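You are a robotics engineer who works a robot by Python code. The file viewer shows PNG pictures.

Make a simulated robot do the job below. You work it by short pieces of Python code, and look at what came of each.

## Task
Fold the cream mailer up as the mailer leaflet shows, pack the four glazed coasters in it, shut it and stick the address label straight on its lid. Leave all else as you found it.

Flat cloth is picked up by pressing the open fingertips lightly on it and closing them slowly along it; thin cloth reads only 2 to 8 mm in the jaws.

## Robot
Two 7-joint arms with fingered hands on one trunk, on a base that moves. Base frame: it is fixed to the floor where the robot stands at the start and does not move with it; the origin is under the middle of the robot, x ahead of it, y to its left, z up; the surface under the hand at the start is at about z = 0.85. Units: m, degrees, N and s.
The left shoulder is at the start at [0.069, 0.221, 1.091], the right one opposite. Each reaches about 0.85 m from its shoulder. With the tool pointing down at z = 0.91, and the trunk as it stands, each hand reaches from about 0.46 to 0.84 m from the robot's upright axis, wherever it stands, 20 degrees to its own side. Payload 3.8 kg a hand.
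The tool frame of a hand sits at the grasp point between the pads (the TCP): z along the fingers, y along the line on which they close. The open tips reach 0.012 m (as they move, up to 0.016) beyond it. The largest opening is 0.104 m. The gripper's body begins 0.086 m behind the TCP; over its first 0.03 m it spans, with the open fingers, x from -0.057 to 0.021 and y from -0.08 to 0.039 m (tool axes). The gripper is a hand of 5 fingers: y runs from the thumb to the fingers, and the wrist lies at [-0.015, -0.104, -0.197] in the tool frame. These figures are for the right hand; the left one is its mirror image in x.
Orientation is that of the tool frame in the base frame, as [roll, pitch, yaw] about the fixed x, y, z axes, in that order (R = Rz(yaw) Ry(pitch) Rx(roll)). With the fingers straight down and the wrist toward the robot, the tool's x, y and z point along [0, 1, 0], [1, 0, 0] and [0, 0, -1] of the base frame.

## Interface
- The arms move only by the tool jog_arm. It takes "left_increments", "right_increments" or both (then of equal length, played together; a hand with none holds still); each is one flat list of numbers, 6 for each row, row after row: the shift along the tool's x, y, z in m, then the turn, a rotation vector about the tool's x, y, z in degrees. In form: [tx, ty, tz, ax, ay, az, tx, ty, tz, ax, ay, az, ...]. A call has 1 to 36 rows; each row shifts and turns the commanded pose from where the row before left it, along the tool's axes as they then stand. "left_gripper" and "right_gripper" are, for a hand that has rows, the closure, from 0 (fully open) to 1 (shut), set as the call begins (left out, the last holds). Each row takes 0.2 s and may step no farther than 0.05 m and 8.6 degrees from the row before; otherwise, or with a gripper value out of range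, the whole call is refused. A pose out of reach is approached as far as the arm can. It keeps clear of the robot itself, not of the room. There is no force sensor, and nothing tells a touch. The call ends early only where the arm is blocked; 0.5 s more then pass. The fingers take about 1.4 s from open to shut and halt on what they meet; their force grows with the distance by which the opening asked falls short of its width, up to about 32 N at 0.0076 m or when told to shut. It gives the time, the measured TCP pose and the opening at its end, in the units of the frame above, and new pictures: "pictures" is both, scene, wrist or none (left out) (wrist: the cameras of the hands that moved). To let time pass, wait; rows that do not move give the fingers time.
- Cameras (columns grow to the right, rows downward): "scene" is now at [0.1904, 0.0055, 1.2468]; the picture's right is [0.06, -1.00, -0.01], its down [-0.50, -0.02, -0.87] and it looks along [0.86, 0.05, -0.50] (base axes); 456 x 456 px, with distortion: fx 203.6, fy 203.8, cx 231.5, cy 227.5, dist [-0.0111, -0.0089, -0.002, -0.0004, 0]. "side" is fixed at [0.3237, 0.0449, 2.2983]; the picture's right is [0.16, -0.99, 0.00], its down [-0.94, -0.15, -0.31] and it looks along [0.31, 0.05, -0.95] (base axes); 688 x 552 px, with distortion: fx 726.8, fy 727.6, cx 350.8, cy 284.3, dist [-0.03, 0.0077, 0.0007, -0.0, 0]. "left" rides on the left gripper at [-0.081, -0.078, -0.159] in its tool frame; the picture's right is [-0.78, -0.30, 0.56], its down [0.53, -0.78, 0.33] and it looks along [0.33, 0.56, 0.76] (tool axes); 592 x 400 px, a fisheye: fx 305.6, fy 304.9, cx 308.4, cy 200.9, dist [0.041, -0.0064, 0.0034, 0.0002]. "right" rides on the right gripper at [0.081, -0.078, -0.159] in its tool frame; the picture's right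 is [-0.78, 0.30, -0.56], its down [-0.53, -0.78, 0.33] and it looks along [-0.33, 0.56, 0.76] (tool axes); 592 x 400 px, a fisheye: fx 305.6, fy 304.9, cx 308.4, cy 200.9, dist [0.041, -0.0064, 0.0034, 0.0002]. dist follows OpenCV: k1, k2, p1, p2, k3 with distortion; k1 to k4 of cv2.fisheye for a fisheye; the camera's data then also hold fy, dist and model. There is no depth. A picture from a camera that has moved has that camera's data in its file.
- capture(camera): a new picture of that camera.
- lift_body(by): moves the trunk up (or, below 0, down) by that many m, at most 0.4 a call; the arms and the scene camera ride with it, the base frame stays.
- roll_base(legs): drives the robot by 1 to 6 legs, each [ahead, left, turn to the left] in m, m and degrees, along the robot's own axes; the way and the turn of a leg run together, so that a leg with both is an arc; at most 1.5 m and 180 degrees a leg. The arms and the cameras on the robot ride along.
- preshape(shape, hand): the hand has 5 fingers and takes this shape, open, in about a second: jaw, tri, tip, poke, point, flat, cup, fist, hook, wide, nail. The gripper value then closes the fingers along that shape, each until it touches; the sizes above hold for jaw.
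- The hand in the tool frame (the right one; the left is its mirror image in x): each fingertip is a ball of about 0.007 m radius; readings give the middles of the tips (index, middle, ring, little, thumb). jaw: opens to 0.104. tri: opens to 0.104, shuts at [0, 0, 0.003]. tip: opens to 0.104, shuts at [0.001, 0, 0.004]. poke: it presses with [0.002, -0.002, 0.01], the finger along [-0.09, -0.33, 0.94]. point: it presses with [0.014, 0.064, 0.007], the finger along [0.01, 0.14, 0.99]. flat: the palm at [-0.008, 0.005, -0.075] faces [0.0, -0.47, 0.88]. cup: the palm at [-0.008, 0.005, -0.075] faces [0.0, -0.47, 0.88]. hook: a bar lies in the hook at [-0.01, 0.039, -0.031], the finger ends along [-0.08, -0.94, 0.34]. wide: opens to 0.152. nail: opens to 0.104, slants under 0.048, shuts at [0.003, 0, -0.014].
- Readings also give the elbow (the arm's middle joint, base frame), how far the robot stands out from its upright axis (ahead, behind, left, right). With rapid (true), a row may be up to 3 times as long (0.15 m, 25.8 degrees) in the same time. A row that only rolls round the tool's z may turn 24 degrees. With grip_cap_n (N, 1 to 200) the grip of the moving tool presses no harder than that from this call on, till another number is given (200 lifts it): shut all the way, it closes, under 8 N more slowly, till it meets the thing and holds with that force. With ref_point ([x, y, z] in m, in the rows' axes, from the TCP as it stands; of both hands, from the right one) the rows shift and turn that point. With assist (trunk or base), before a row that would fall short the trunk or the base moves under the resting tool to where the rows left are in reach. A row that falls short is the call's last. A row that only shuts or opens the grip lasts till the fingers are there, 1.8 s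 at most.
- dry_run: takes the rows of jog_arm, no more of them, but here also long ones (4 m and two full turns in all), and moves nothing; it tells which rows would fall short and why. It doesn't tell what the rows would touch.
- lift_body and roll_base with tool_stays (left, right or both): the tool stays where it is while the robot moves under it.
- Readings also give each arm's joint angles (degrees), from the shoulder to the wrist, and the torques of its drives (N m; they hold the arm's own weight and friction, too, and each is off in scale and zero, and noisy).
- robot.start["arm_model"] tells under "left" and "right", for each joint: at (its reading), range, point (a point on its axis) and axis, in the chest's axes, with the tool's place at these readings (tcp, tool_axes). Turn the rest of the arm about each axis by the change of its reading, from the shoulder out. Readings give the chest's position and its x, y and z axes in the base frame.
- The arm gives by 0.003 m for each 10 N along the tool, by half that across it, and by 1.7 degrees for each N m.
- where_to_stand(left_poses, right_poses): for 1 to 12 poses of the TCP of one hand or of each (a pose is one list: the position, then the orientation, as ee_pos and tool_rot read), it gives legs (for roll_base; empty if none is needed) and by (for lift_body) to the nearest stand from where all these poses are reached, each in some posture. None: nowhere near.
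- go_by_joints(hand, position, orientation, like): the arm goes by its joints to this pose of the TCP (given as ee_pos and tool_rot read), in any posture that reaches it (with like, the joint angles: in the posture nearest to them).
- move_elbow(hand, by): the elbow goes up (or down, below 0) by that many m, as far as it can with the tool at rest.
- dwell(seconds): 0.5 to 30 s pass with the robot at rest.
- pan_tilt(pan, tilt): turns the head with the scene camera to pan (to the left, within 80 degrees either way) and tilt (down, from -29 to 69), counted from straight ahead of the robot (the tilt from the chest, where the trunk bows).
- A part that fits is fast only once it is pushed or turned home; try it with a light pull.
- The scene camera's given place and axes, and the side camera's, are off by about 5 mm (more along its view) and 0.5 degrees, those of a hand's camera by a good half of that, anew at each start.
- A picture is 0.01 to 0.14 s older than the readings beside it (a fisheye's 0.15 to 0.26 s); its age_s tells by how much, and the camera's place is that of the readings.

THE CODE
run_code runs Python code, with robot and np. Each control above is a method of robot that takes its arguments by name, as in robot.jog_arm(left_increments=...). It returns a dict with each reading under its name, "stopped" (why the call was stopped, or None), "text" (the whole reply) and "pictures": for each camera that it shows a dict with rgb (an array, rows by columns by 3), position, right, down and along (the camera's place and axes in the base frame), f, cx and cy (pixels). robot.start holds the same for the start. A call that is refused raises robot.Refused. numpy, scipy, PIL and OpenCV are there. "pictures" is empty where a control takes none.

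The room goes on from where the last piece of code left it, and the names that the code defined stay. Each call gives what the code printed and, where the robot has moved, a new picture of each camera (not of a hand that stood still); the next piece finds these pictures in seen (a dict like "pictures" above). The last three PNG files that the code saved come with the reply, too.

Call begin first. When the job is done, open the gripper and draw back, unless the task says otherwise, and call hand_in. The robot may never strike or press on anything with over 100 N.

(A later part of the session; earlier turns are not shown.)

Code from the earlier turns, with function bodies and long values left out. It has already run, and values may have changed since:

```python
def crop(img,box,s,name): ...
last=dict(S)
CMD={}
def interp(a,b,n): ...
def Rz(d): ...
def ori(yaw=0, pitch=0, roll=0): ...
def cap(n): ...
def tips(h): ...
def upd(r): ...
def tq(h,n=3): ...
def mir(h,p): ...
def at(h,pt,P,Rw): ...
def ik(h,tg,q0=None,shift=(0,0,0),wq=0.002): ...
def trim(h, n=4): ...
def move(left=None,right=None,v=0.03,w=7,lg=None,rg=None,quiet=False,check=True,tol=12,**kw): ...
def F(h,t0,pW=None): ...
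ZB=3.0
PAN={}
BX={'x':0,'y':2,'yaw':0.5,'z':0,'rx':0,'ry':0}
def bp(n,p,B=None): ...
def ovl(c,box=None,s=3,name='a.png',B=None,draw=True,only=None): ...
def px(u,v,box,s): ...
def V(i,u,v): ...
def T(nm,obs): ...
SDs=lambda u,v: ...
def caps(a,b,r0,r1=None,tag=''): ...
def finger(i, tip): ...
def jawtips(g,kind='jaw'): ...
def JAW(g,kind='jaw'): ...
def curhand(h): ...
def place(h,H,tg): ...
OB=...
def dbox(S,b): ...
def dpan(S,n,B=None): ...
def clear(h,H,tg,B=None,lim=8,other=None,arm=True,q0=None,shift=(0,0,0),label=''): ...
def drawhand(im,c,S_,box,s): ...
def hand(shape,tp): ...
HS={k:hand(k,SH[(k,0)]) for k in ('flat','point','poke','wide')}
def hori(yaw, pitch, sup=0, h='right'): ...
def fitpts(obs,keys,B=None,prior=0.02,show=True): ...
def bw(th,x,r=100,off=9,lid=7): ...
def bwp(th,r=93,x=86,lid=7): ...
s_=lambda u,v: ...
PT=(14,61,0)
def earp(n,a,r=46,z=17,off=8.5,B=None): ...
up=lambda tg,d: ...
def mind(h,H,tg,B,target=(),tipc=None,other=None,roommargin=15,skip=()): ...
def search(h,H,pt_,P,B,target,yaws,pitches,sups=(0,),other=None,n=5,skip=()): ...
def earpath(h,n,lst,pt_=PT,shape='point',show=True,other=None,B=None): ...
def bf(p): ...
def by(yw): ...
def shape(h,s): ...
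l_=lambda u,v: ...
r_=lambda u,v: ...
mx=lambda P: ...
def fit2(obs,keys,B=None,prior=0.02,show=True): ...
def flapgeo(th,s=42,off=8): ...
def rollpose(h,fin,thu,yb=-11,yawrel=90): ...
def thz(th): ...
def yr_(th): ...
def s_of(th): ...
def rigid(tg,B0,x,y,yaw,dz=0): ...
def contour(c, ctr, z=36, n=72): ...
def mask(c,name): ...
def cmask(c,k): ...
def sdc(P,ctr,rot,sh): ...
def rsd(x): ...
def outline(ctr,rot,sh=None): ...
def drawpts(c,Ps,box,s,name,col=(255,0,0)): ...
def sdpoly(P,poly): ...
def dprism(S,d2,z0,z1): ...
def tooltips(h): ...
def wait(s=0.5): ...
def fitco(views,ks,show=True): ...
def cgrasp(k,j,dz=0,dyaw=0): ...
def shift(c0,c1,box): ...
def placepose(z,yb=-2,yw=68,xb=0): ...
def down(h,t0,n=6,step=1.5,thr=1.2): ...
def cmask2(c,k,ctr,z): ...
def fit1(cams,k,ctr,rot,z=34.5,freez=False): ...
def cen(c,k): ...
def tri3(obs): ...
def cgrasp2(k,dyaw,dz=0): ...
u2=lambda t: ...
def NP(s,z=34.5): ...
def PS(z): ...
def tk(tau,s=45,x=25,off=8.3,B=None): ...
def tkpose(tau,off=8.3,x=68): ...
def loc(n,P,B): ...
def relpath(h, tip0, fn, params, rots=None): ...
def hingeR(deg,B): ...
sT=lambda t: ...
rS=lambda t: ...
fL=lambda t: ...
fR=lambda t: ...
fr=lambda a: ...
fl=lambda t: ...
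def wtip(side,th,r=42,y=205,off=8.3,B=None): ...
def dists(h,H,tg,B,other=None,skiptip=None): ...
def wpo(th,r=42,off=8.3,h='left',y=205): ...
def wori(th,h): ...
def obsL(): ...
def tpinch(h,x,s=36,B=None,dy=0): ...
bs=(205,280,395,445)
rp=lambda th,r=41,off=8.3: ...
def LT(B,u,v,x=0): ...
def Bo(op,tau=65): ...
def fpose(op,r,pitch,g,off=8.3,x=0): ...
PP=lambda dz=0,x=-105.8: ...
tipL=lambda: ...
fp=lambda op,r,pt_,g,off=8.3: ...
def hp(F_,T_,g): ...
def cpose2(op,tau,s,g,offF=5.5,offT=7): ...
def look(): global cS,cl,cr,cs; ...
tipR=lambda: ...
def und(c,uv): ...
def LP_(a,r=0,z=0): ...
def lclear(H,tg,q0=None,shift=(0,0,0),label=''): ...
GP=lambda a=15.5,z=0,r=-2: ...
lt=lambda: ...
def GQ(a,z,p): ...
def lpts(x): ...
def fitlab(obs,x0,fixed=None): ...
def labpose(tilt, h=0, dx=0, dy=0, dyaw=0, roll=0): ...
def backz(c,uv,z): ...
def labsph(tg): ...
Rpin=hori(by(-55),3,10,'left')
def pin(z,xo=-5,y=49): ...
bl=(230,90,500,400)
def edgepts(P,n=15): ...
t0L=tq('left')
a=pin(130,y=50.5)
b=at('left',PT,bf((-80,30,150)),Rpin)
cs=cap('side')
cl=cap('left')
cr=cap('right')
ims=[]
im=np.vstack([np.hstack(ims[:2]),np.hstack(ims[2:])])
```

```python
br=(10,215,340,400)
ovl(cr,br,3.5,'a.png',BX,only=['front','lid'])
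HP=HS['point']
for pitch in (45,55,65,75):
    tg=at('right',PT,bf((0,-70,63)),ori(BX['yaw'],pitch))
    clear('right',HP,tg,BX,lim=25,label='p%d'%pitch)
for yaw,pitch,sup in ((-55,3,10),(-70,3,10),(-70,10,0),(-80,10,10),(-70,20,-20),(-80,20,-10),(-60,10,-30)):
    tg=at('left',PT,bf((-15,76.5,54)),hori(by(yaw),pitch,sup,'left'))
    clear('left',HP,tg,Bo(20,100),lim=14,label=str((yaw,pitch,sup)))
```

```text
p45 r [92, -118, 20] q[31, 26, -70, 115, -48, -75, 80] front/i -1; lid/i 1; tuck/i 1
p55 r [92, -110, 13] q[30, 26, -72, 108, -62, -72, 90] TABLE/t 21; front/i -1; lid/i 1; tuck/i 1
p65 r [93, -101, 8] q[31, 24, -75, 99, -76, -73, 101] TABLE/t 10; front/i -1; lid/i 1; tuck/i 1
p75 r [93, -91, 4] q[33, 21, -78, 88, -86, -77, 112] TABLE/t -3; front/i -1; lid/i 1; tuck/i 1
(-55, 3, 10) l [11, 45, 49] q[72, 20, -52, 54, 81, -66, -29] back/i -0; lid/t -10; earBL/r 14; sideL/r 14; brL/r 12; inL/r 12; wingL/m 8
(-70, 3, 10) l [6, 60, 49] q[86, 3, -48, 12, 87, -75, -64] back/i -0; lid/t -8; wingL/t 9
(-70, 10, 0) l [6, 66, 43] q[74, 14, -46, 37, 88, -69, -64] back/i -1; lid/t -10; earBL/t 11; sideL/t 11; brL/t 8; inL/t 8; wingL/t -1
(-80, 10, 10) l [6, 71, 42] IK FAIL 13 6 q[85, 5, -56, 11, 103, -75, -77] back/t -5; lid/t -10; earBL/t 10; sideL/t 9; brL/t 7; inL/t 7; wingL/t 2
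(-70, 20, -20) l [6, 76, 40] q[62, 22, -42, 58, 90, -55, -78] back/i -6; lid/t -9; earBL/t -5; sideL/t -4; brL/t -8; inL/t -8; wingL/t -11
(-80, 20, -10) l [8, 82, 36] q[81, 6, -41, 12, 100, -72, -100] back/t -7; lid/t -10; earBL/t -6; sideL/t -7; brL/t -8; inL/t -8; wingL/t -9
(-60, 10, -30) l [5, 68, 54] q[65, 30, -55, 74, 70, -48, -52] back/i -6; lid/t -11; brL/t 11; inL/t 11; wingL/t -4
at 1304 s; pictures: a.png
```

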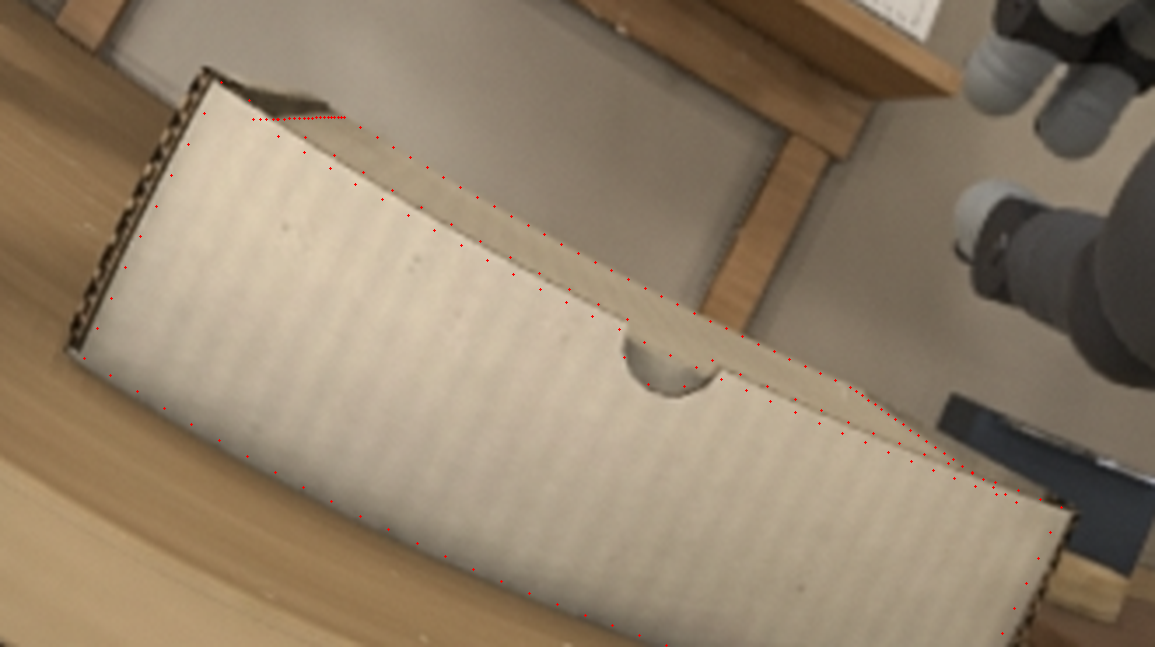

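```python
print(HS.keys()); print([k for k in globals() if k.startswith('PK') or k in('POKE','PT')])
Sp,tp_=HS['poke']; i=Sp[:,2].argmax(); print(Sp[i]); PK=tuple(Sp[i,:3])
res=[]
B20=Bo(22,100)
for sh,H,pt_ in (('poke',HS['poke'],PK),('point',HP,PT)):
  for yaw in (-20,-35,-50,-65):
    for pitch in (-20,-10,0,10,20,30):
        for sup in (-30,-15,0,15,30,45):
            P=bf((-15,76.5,56)); tg=at('left',pt_,P,hori(by(yaw),pitch,sup,'left'))
            S_,t=place('left',H,tg); m=np.linalg.norm(S_[:,:3]-P,axis=1)>16
            dl=min(dpan(S_[m],n,B20).min() for n in ('lid','brL','back','wingL'))
            if dl<2: continue
            q,e,ea,pt=ik('left',tg,None)
            if e>1.5 or ea>1: continue
            a=caps(pt[5],pt[4],33,36,'fore')+caps(pt[4],pt[3],40,65,'elbow')
            S2=np.vstack([S_,[x[:4] for x in a]])
            dob=min(dbox(S2,b).min() for n,b in OB.items() if n!='table')
            res.append((sh,yaw,pitch,sup,round(dl,1),round(dob),np.round(q).astype(int).tolist()))
res.sort(key=lambda r:-r[4])
for r in res[:30]: print(r)
```

```text
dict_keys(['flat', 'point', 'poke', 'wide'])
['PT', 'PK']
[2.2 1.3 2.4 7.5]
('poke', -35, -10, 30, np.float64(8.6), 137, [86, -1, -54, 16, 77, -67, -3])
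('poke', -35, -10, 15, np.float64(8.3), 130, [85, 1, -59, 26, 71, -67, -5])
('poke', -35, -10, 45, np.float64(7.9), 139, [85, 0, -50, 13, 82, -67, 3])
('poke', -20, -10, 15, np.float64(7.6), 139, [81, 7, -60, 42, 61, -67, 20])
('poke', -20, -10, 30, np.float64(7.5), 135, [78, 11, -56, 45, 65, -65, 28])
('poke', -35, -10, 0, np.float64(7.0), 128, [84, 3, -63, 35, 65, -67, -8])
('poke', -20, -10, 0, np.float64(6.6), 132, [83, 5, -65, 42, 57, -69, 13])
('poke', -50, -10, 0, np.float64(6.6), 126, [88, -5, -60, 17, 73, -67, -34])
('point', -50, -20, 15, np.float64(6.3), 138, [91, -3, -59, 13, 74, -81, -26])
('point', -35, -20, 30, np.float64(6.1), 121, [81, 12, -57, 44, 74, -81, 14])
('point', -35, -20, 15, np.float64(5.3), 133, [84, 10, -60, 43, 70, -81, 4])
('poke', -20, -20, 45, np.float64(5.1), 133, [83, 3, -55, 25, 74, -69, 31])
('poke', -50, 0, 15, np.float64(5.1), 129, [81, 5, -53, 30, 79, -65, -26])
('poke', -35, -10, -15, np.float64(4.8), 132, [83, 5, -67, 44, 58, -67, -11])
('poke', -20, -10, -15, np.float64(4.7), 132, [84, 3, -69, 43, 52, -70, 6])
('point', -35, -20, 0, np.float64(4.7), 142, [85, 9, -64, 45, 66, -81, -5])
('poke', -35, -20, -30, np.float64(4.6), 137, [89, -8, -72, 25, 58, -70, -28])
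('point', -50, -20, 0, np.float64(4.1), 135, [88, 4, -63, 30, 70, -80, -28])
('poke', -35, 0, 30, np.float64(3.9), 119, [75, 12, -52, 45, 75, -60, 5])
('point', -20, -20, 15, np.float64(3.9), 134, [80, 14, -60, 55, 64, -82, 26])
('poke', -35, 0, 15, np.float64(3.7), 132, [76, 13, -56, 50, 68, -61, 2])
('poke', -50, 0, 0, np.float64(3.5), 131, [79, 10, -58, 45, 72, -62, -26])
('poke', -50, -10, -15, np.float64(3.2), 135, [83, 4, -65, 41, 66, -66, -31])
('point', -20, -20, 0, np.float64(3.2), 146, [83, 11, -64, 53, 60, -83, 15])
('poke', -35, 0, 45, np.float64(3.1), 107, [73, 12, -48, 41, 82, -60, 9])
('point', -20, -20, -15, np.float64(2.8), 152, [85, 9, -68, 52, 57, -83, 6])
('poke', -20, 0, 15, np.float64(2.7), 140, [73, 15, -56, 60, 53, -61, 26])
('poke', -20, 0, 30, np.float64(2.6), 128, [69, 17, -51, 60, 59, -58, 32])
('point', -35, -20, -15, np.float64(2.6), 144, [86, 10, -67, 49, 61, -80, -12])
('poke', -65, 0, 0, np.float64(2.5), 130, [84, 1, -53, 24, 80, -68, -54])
at 1304 s; pictures: none, as the robot has not moved
```

```python
move(right=up(CMD['right'],(-10,-30,15)),v=0.02)
shape('left','poke'); shape('right','point')
PK=tuple(mir('left',np.array(last['left_fingertips'][0])*1000)); print(PK, np.array(last['right_fingertips'][0])*1000)
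HK=curhand('left'); HPr=curhand('right')
Rb=hori(by(-22),-6,22,'left')
def bk(y,z,x=-12): return at('left',PK,bf((x,y,z)),Rb)
def nt(y,z,pitch=55,x=0): return at('right',PT,bf((x,y,z)),ori(BX['yaw'],pitch))
q=None
for s,e in ((CMD['left'],bk(84,120)),(bk(84,120),bk(84,56))):
    for tg in interp(s,e,3): q=clear('left',HK,tg,BX,lim=8,q0=q)
q=None
for s,e in ((CMD['right'],nt(-110,100)),(nt(-110,100),nt(-88,65))):
    for tg in interp(s,e,3): q=clear('right',HPr,tg,BX,lim=15,q0=q)
```

```text
right at [  96.3 -157.   141.3] dev [-1.   0.8  0.2] [ 0.2 -0.1 -0. ] w 0.0131 q [30.8, 29.4, -75.8, 119.3, -84.4, -78.9, 89.7]
(np.float64(1.5), np.float64(-0.6), np.float64(3.2)) [14.1 62.9  0.5]
 l [-14, 27, 137] q[76, 29, -50, 69, 77, -73, -5] 
 l [27, 54, 130] q[79, 20, -53, 60, 70, -71, 10] 
 l [68, 81, 122] q[84, 10, -56, 46, 65, -69, 23] 
 l [68, 81, 101] q[82, 10, -57, 45, 64, -67, 22] 
 l [68, 81, 80] q[80, 10, -57, 45, 64, -65, 22] 
 l [68, 81, 58] q[79, 9, -58, 44, 64, -63, 21] back/i 7
 r [95, -155, 111] q[29, 29, -75, 120, -78, -78, 87] 
 r [94, -153, 80] q[28, 28, -74, 120, -70, -77, 85] 
 r [92, -150, 50] q[27, 28, -72, 119, -63, -77, 83] 
 r [92, -143, 38] q[27, 27, -72, 116, -63, -76, 85] 
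 r [92, -135, 27] q[27, 27, -72, 113, -64, -75, 87] 
 r [92, -128, 15] q[28, 27, -72, 111, -64, -74, 89] front/i 13
at 1310 s; pictures: scene, right, left, side
```

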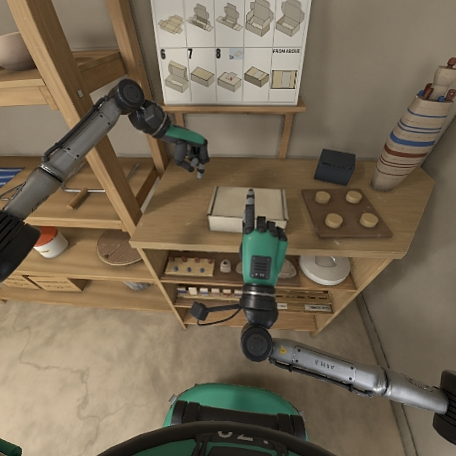

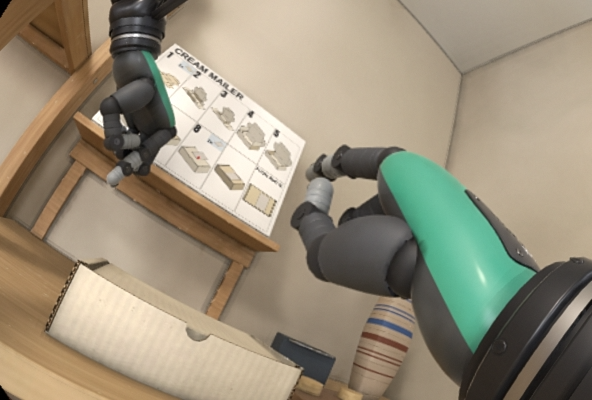

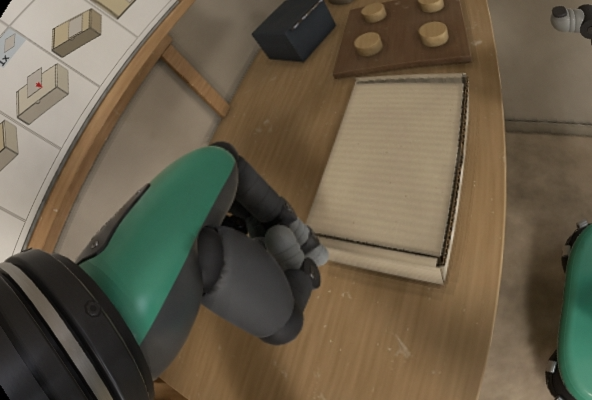

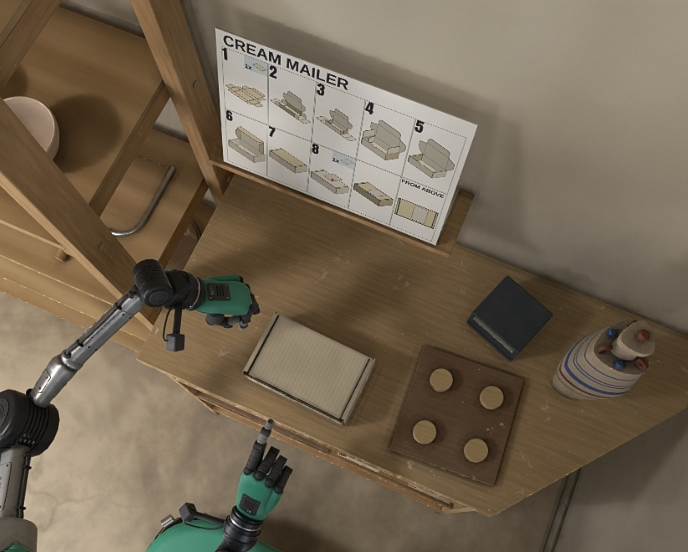

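```python
move(left=[bk(84,120),bk(84,90)],right=[nt(-110,100),nt(-95,70)],v=0.02,w=5)
trim('left'); trim('right')
move(left=bk(83,56),right=nt(-84,64),v=0.008)
wait(0.5)
t0L=tq('left',2); t0R=tq('right',2)
def bxy(P): return np.round(Rz(-BX['yaw'])@(np.array(P)-[BX['x'],BX['y'],0]),1)
print(bxy(tipL()),bxy(tipR()))
cs=cap('side'); cl=cap('left'); cr=cap('right')
crop(cl['rgb'],(150,50,592,400),2.6,'c.png'); crop(cr['rgb'],(150,60,450,300),4,'b.png'); crop(cs['rgb'],bs,6,'a.png')
```

```text
left at [69.4 82.1 93.1] dev [1.2 1.1 0.6] [0.2 0.3 0. ] w 0.0001 q [81.0, 9.3, -55.7, 45.1, 62.7, -66.4, 21.8]
right at [  92.8 -132.7   19.7] dev [ 0.9  2.2 -0.3] [ 0.5  0.1 -0.1] w 0.0001 q [27.7, 27.0, -73.0, 112.1, -64.6, -74.7, 88.7]
left trim [-0.3  2.1 -0.6] [0.2 0.3 0. ]
right trim [-0.2  1.5  0.8] [ 0.5 -0.  -0.1]
left at [68.  79.8 59.4] dev [-0.1 -0.2  0.9] [-0.3  0.2 -0.1] w 0.0001 q [78.9, 9.6, -58.2, 44.6, 64.1, -63.2, 21.4]
right at [  93.6 -124.8   13.1] dev [ 1.4 -0.9 -0.9] [-0.1  0.   0.4] w 0.0001 q [28.1, 26.9, -72.3, 110.4, -63.7, -72.9, 89.7]
[-12.   83.   56.6] [  13.1 -127.    52.2]
at 1323 s; pictures: scene, right, left, side, c.png, b.png, a.png
```

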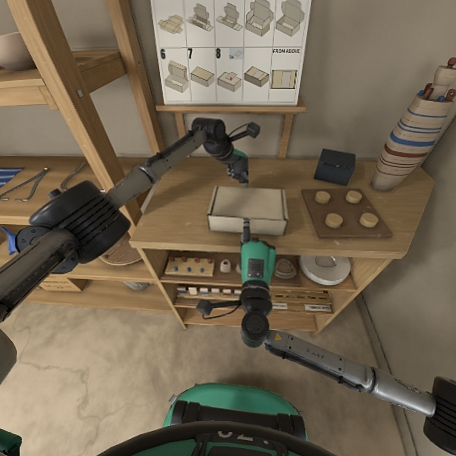

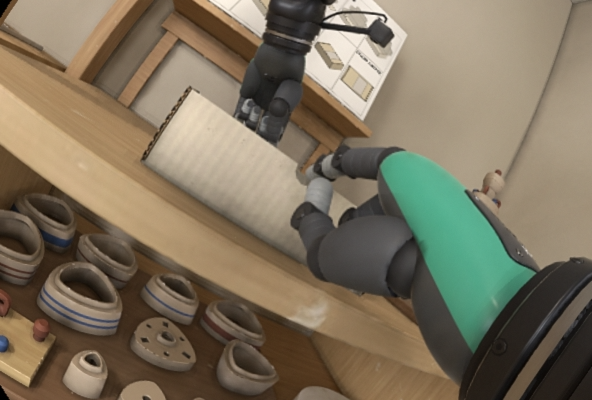

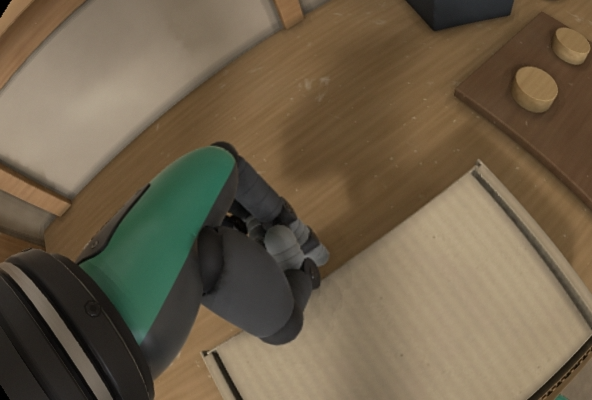

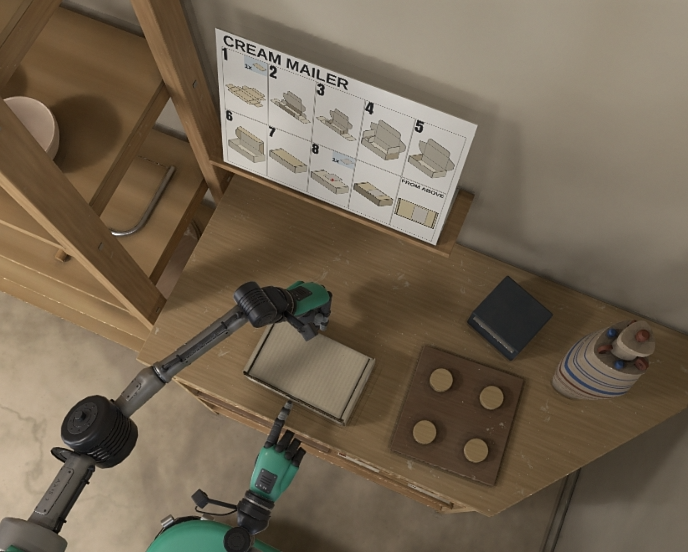

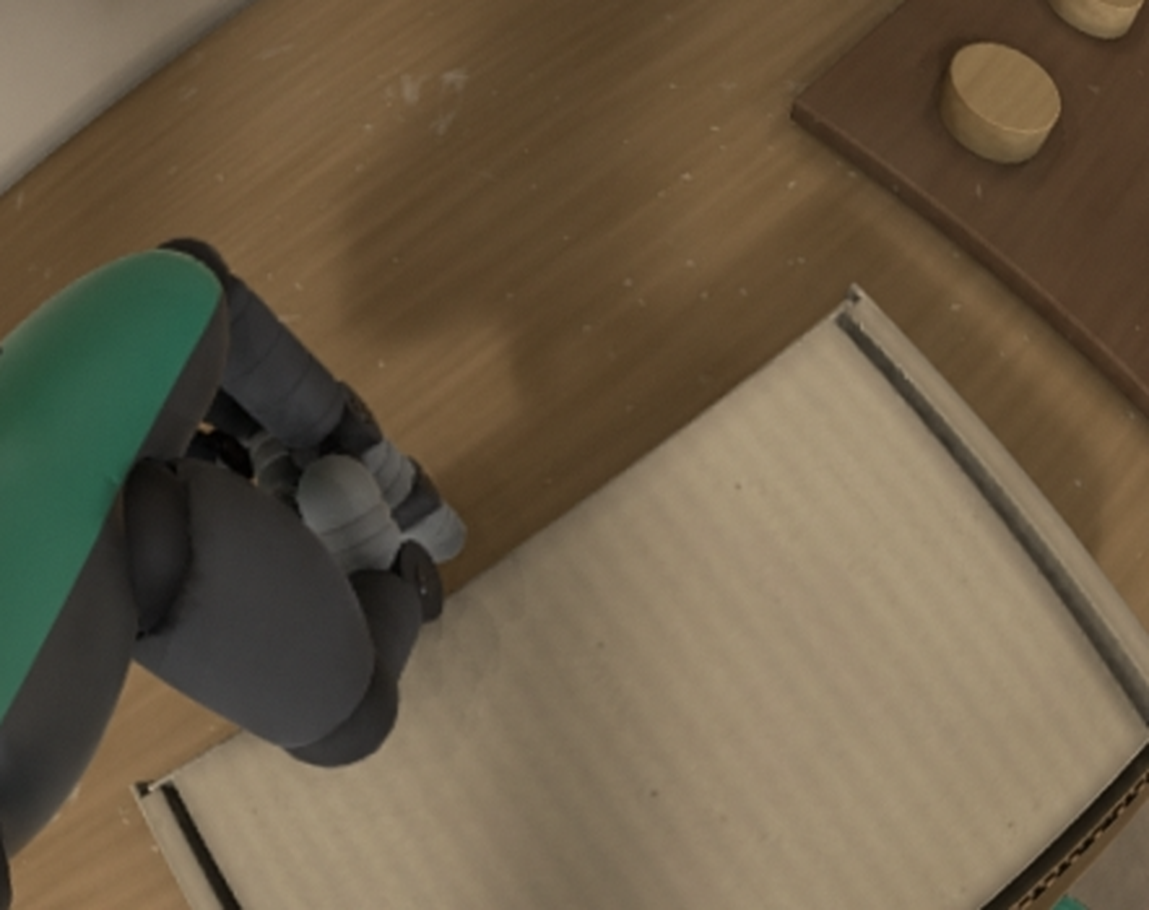

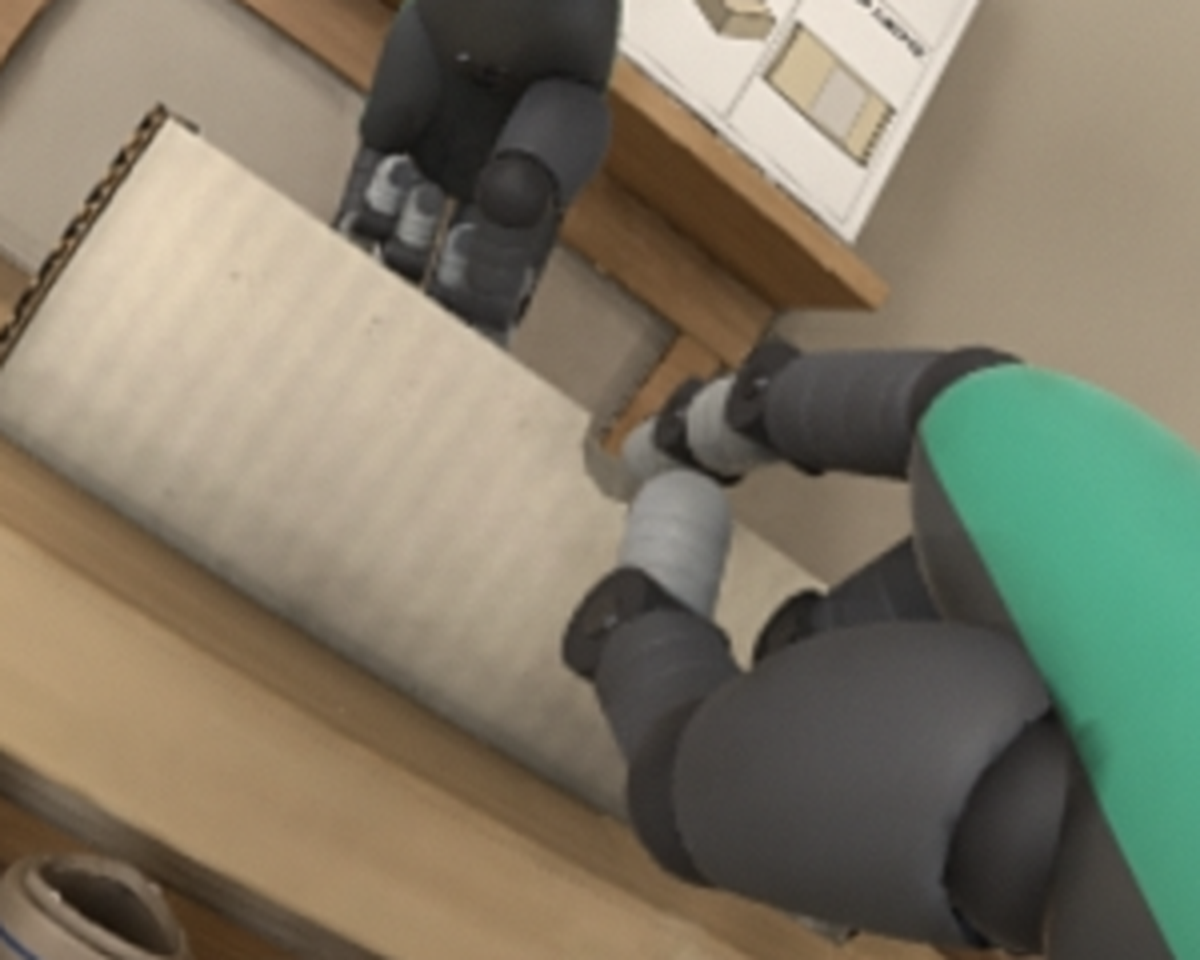

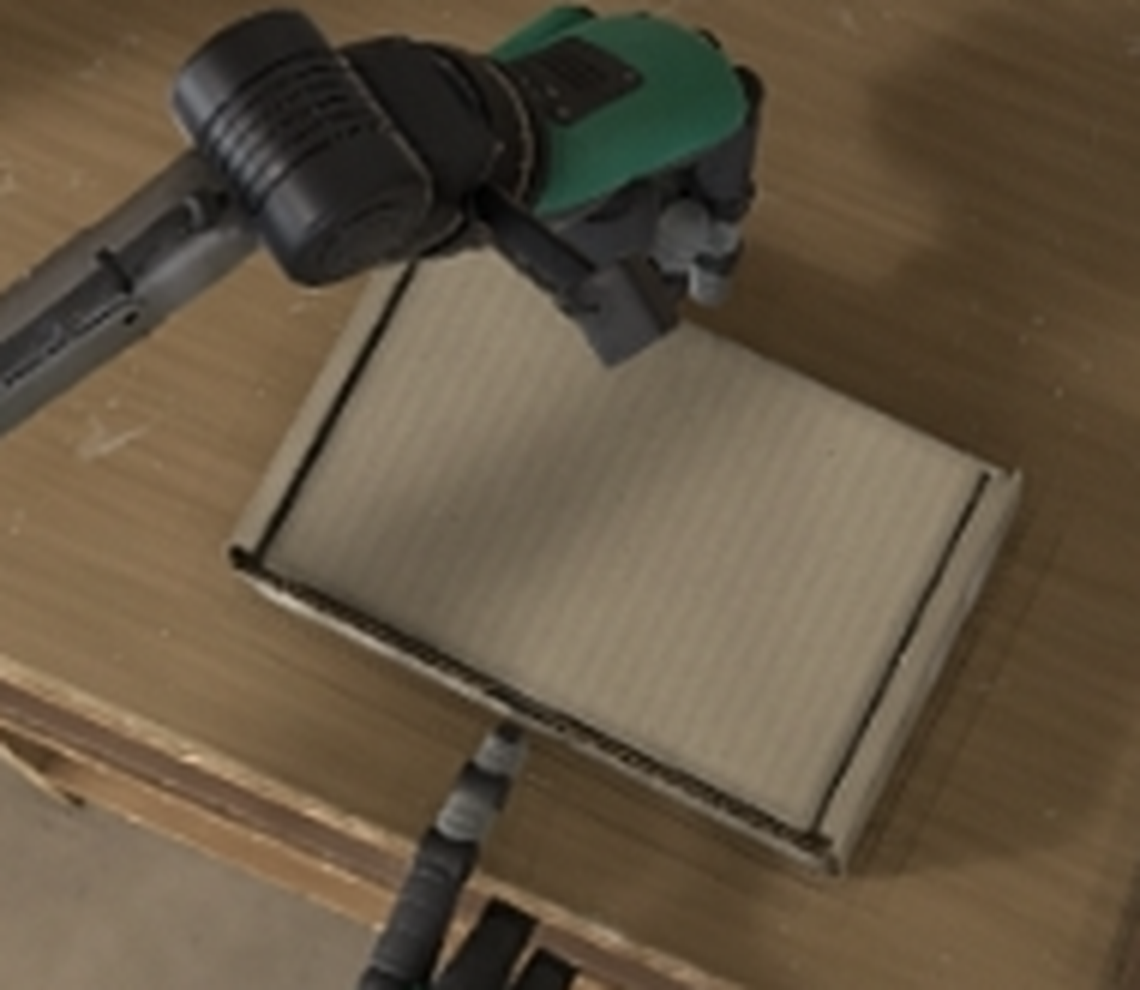

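```python
def tipI(h): return tips(h)[0]
print(bxy(tipI('right')))
N=[bp('front',(11*np.cos(a),-130.5+11*np.sin(a),-1)) for a in np.linspace(0,np.pi,13)]+[bp('front',(x,-130.5,-1)) for x in np.r_[-104:-11:6,11:105:6]]+[bp('front',(s*104.5,y,-1)) for s in(-1,1) for y in range(-130,-66,6)]
T=[tipI('right')+6.5*np.array([np.cos(a),0,np.sin(a)]) for a in np.linspace(0,6.28,16)]
drawpts(cr,N+T,(130,70,380,280),5,'b.png')
T2=[tipI('right')+6.5*np.array([np.cos(a),np.sin(a),0]) for a in np.linspace(0,6.28,16)]
drawpts(cs,N+T2,(235,355,355,435),10,'a.png')
```

```text
[  1.  -83.5  64.3]
at 1323 s; pictures: b.png, a.png
```

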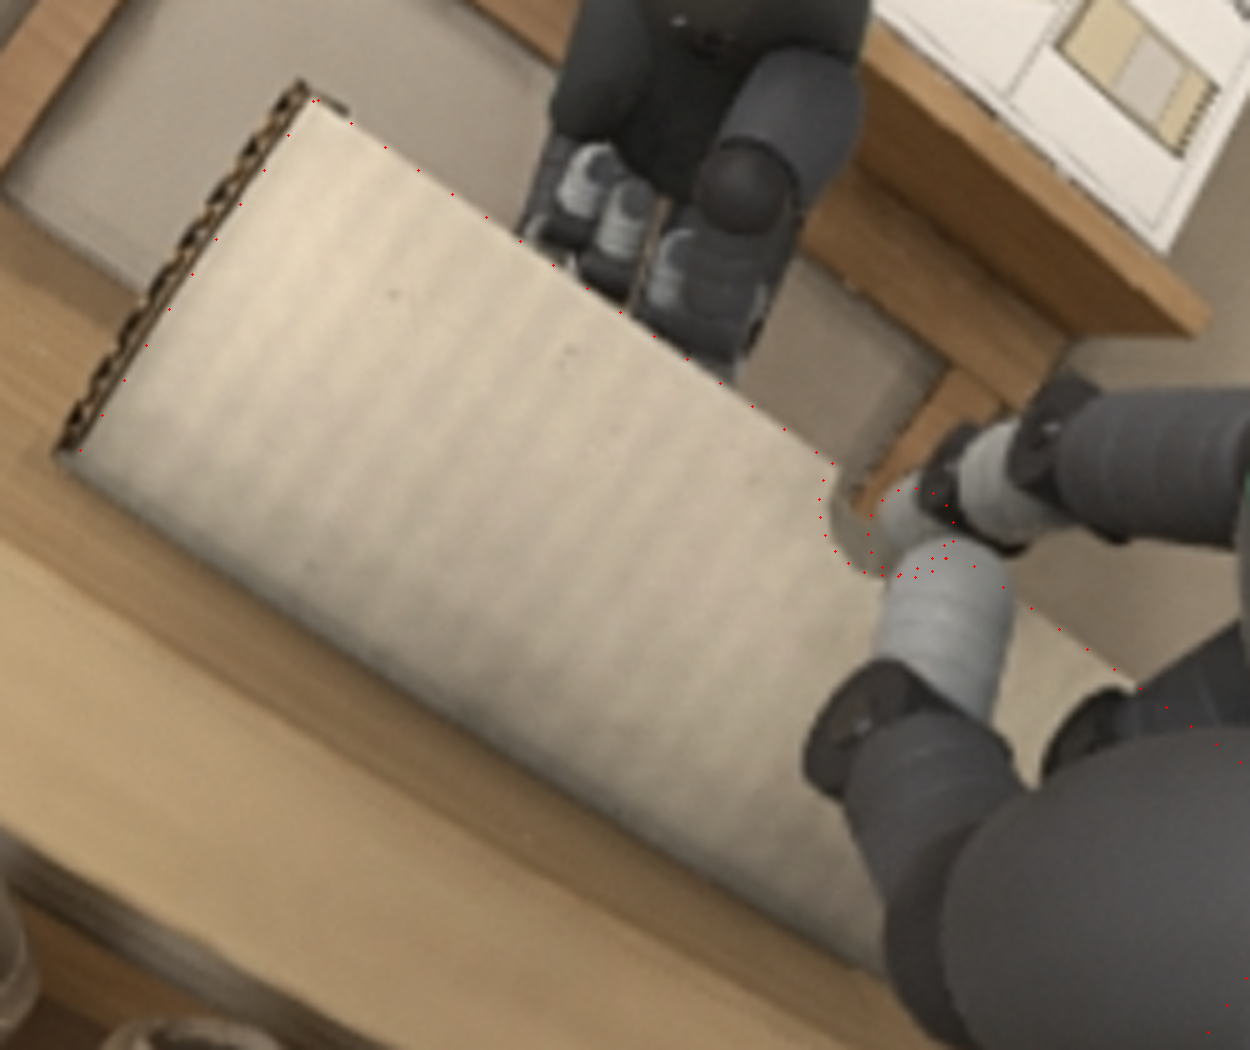

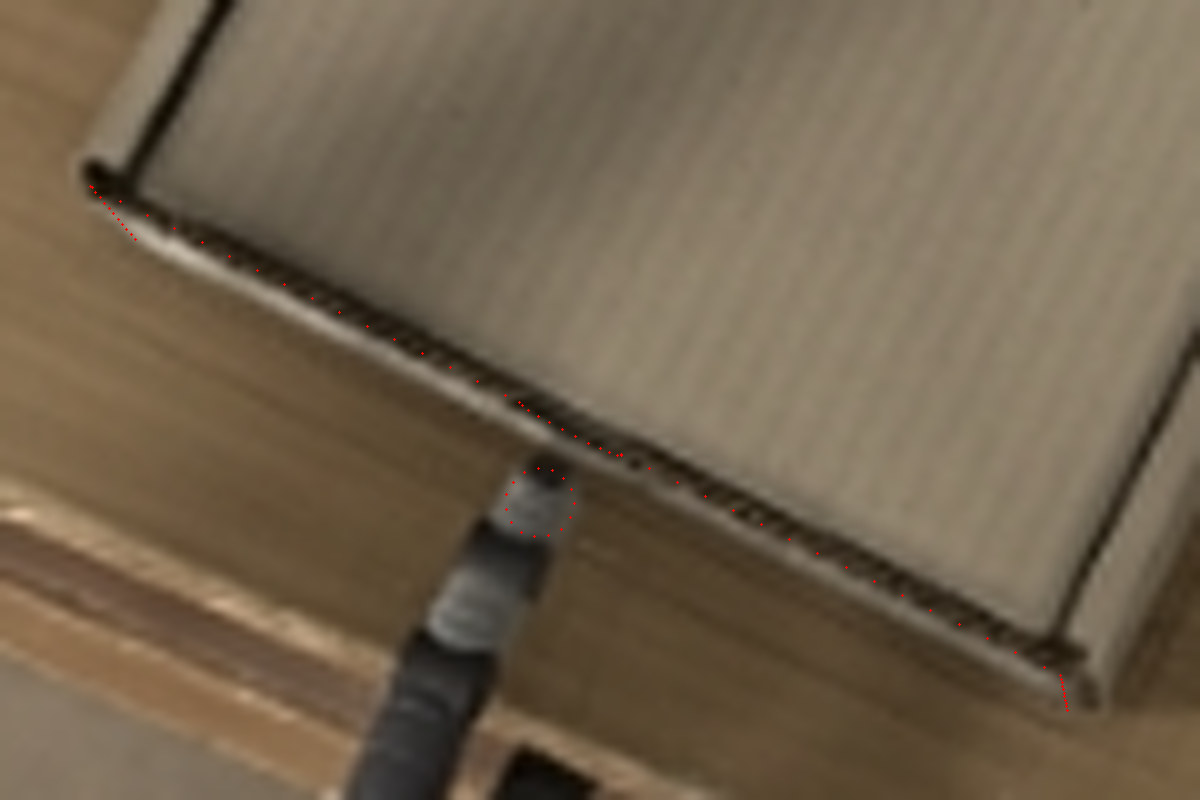

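```python
def rep(s=''):
    print(s,'L',bxy(tipI('left')),F('left',t0L,tipI('left')),'R',bxy(tipI('right')),F('right',t0R,tipI('right')),np.round(np.array(last['right_fingertips'][0])*1000,1))
for y in (79,77,76):
    move(left=bk(y,56),v=0.002,quiet=True); wait(0.5); rep(y)
for y in (-77,-74,-72,-70,-68,-66):
    move(right=nt(y,63.5),v=0.002,quiet=True); wait(0.5); rep(y)
    if np.linalg.norm(F('right',t0R,tipI('right')))>3: break
cs=cap('side'); cl=cap('left'); cr=cap('right')
crop(cr['rgb'],(200,100,400,260),6,'b.png'); crop(cs['rgb'],bs,6,'a.png')
```

```text
79 L [-13.1  77.9  57.2] [-0.  -0.   0.1] R [  1.1 -83.5  64.2] [-0.   0.1  0.2] [14.1 62.9  0.5]
77 L [-13.2  75.8  56. ] [ 0.1 -0.  -0.2] R [  1.1 -83.5  64.3] [ 0.1 -0.2  0.2] [14.1 62.9  0.5]
76 L [-12.7  76.1  57. ] [ 0.1  0.  -0.3] R [  1.1 -83.5  64.3] [ 0.  -0.2  0.1] [14.1 62.9  0.5]
-77 L [-12.7  76.1  57.1] [ 0.2 -0.  -0.3] R [ -0.6 -75.8  65. ] [-0.1 -0.6  0.1] [14.1 62.9  0.5]
-74 L [-12.7  76.1  57.1] [ 0.1 -0.1 -0.2] R [ -1.7 -71.7  63.3] [-0.1 -0.3  0.1] [14.1 62.9  0.5]
-72 L [-12.7  76.1  57.1] [ 0.2  0.  -0.2] R [ -0.2 -71.   63. ] [-0.1 -0.3  0.1] [14.1 62.9  0.5]
-70 L [-12.7  76.1  57.1] [ 0.2  0.  -0.3] R [  0.5 -70.8  64. ] [ 0.1 -1.4  0.5] [13.5 62.7 -1.5]
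-68 L [-12.7  75.8  57.3] [ 0.2  0.  -0.3] R [ -0.1 -67.6  64.1] [ 0.1 -2.2  0.8] [14.3 63.  -0.2]
-66 L [-12.7  75.9  57.3] [0.  0.2 0.1] R [ -0.7 -68.3  64.2] [-0.  -2.1  1.1] [14.2 62.  -0.2]
at 1333 s; pictures: scene, right, left, side, b.png, a.png
```

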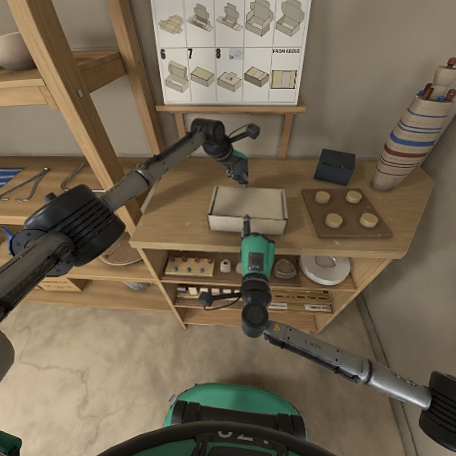

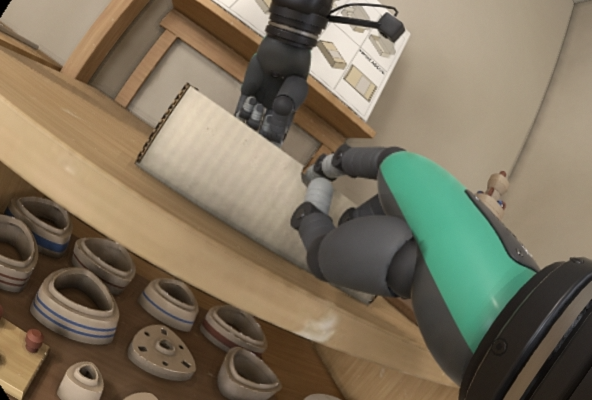

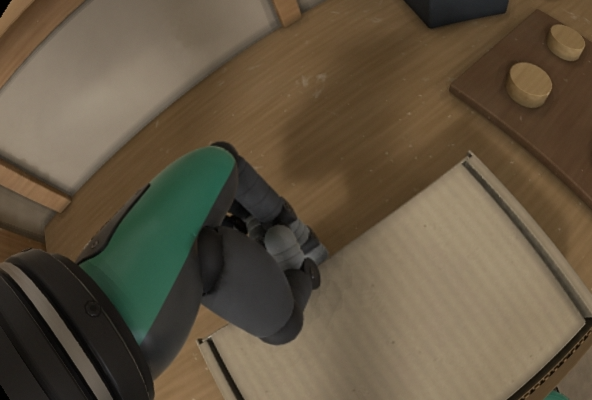

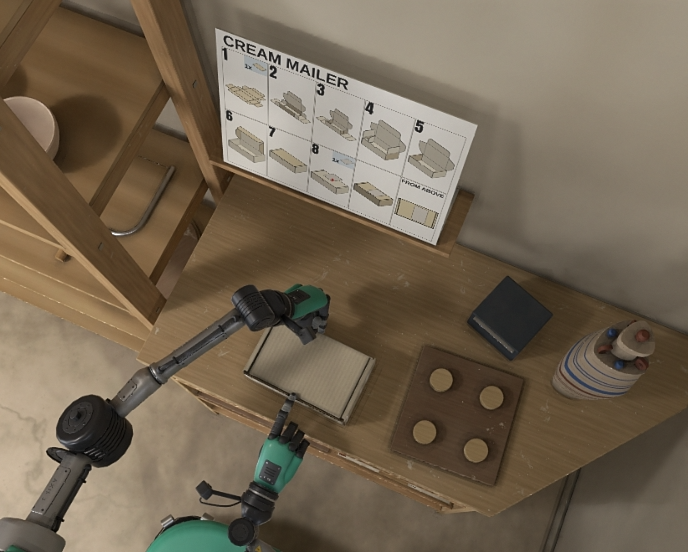

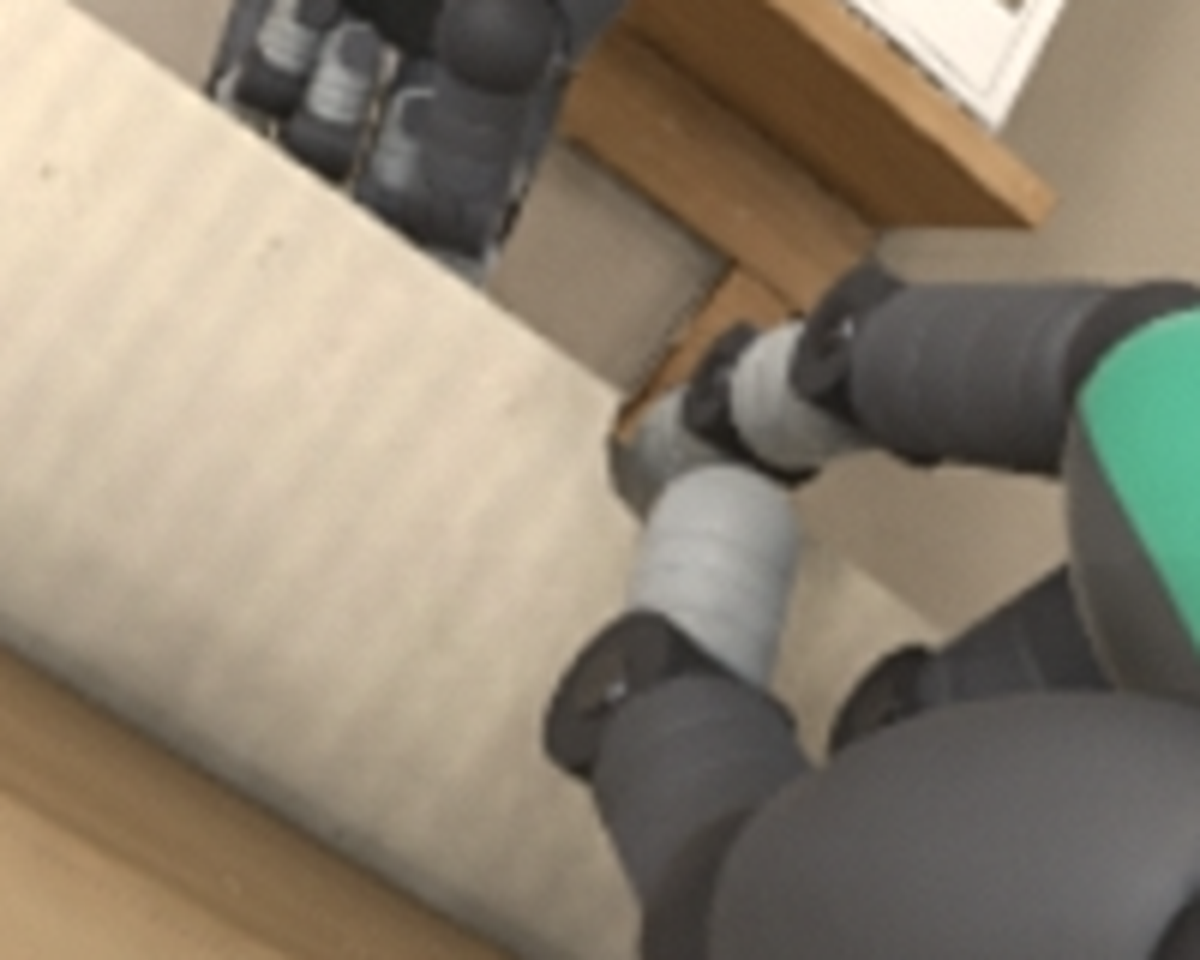

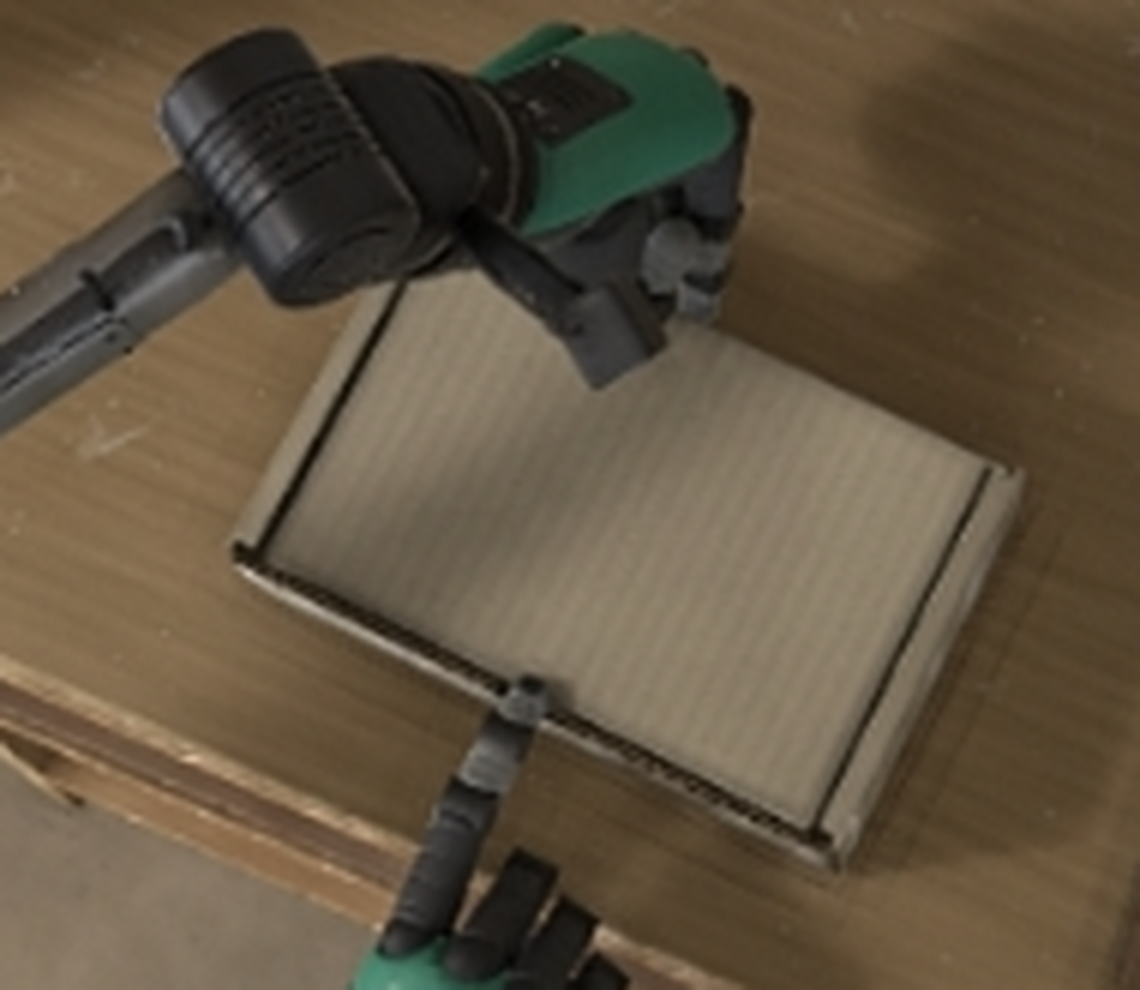

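```python
move(right=nt(-69,63.5),v=0.002,quiet=True); wait(0.5); rep('back')
move(right=nt(-69,61.5),v=0.002,quiet=True); wait(0.5); rep('low')
move(left=bk(75,56),v=0.002,quiet=True); wait(0.5); rep('l')
for y in (-66,-64.5,-63,-61.5):
    move(right=nt(y,61.5),v=0.002,quiet=True); wait(0.5); rep(y); yy=y
    if np.linalg.norm(F('right',t0R,tipI('right')))>4.5: break
for z in (63.5,66,69):
    move(right=nt(yy,z),v=0.002,quiet=True); wait(0.5); rep(z)
cs=cap('side'); cl=cap('left'); cr=cap('right')
crop(cr['rgb'],(120,60,400,260),4,'b.png'); crop(cs['rgb'],bs,6,'a.png')
```

```text
back L [-11.7  75.8  59. ] [0.1 0.3 0.3] R [  0.8 -68.2  64.9] [-0.  -0.2  0.1] [13.4 63.   0.1]
low L [-11.5  74.9  57.4] [ 0.2  0.3 -0.3] R [ -1.1 -68.5  62.1] [-0.2 -0.5  0.3] [13.4 63.   0.1]
l L [-12.6  76.5  56.4] [ 0.2 -0.  -0.3] R [ -1.2 -68.5  62.1] [ 0.1 -0.9 -0. ] [13.4 63.   0.1]
-66 L [-12.2  77.1  57.3] [-0.   0.7 -0.4] R [ -1.2 -67.1  62.9] [ 0.3 -2.6  0.3] [13.9 62.7 -0.1]
-64.5 L [-13.5  75.3  56. ] [ 0.3  3.7 -0.4] R [ -0.5 -67.3  62.3] [-0.1 -4.6  0.6] [13.2 61.8 -0.4]
63.5 L [-14.6  76.8  54.2] [-0.1  2.2 -0. ] R [ -0.8 -66.   64. ] [ 0.2 -5.3 -0.1] [14.1 62.6 -0.2]
66 L [-13.2  73.6  56.6] [-0.  2. -1.] R [ -1.1 -63.5  68.2] [-0.1 -1.6  1.3] [13.8 64.1  0.2]
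69 L [-12.7  72.2  56.2] [ 0.3  0.1 -0.2] R [  0.4 -64.2  69.6] [ 0.3 -1.5  0.1] [13.5 63.5 -0.2]
at 1343 s; pictures: scene, right, side, b.png, a.png
```

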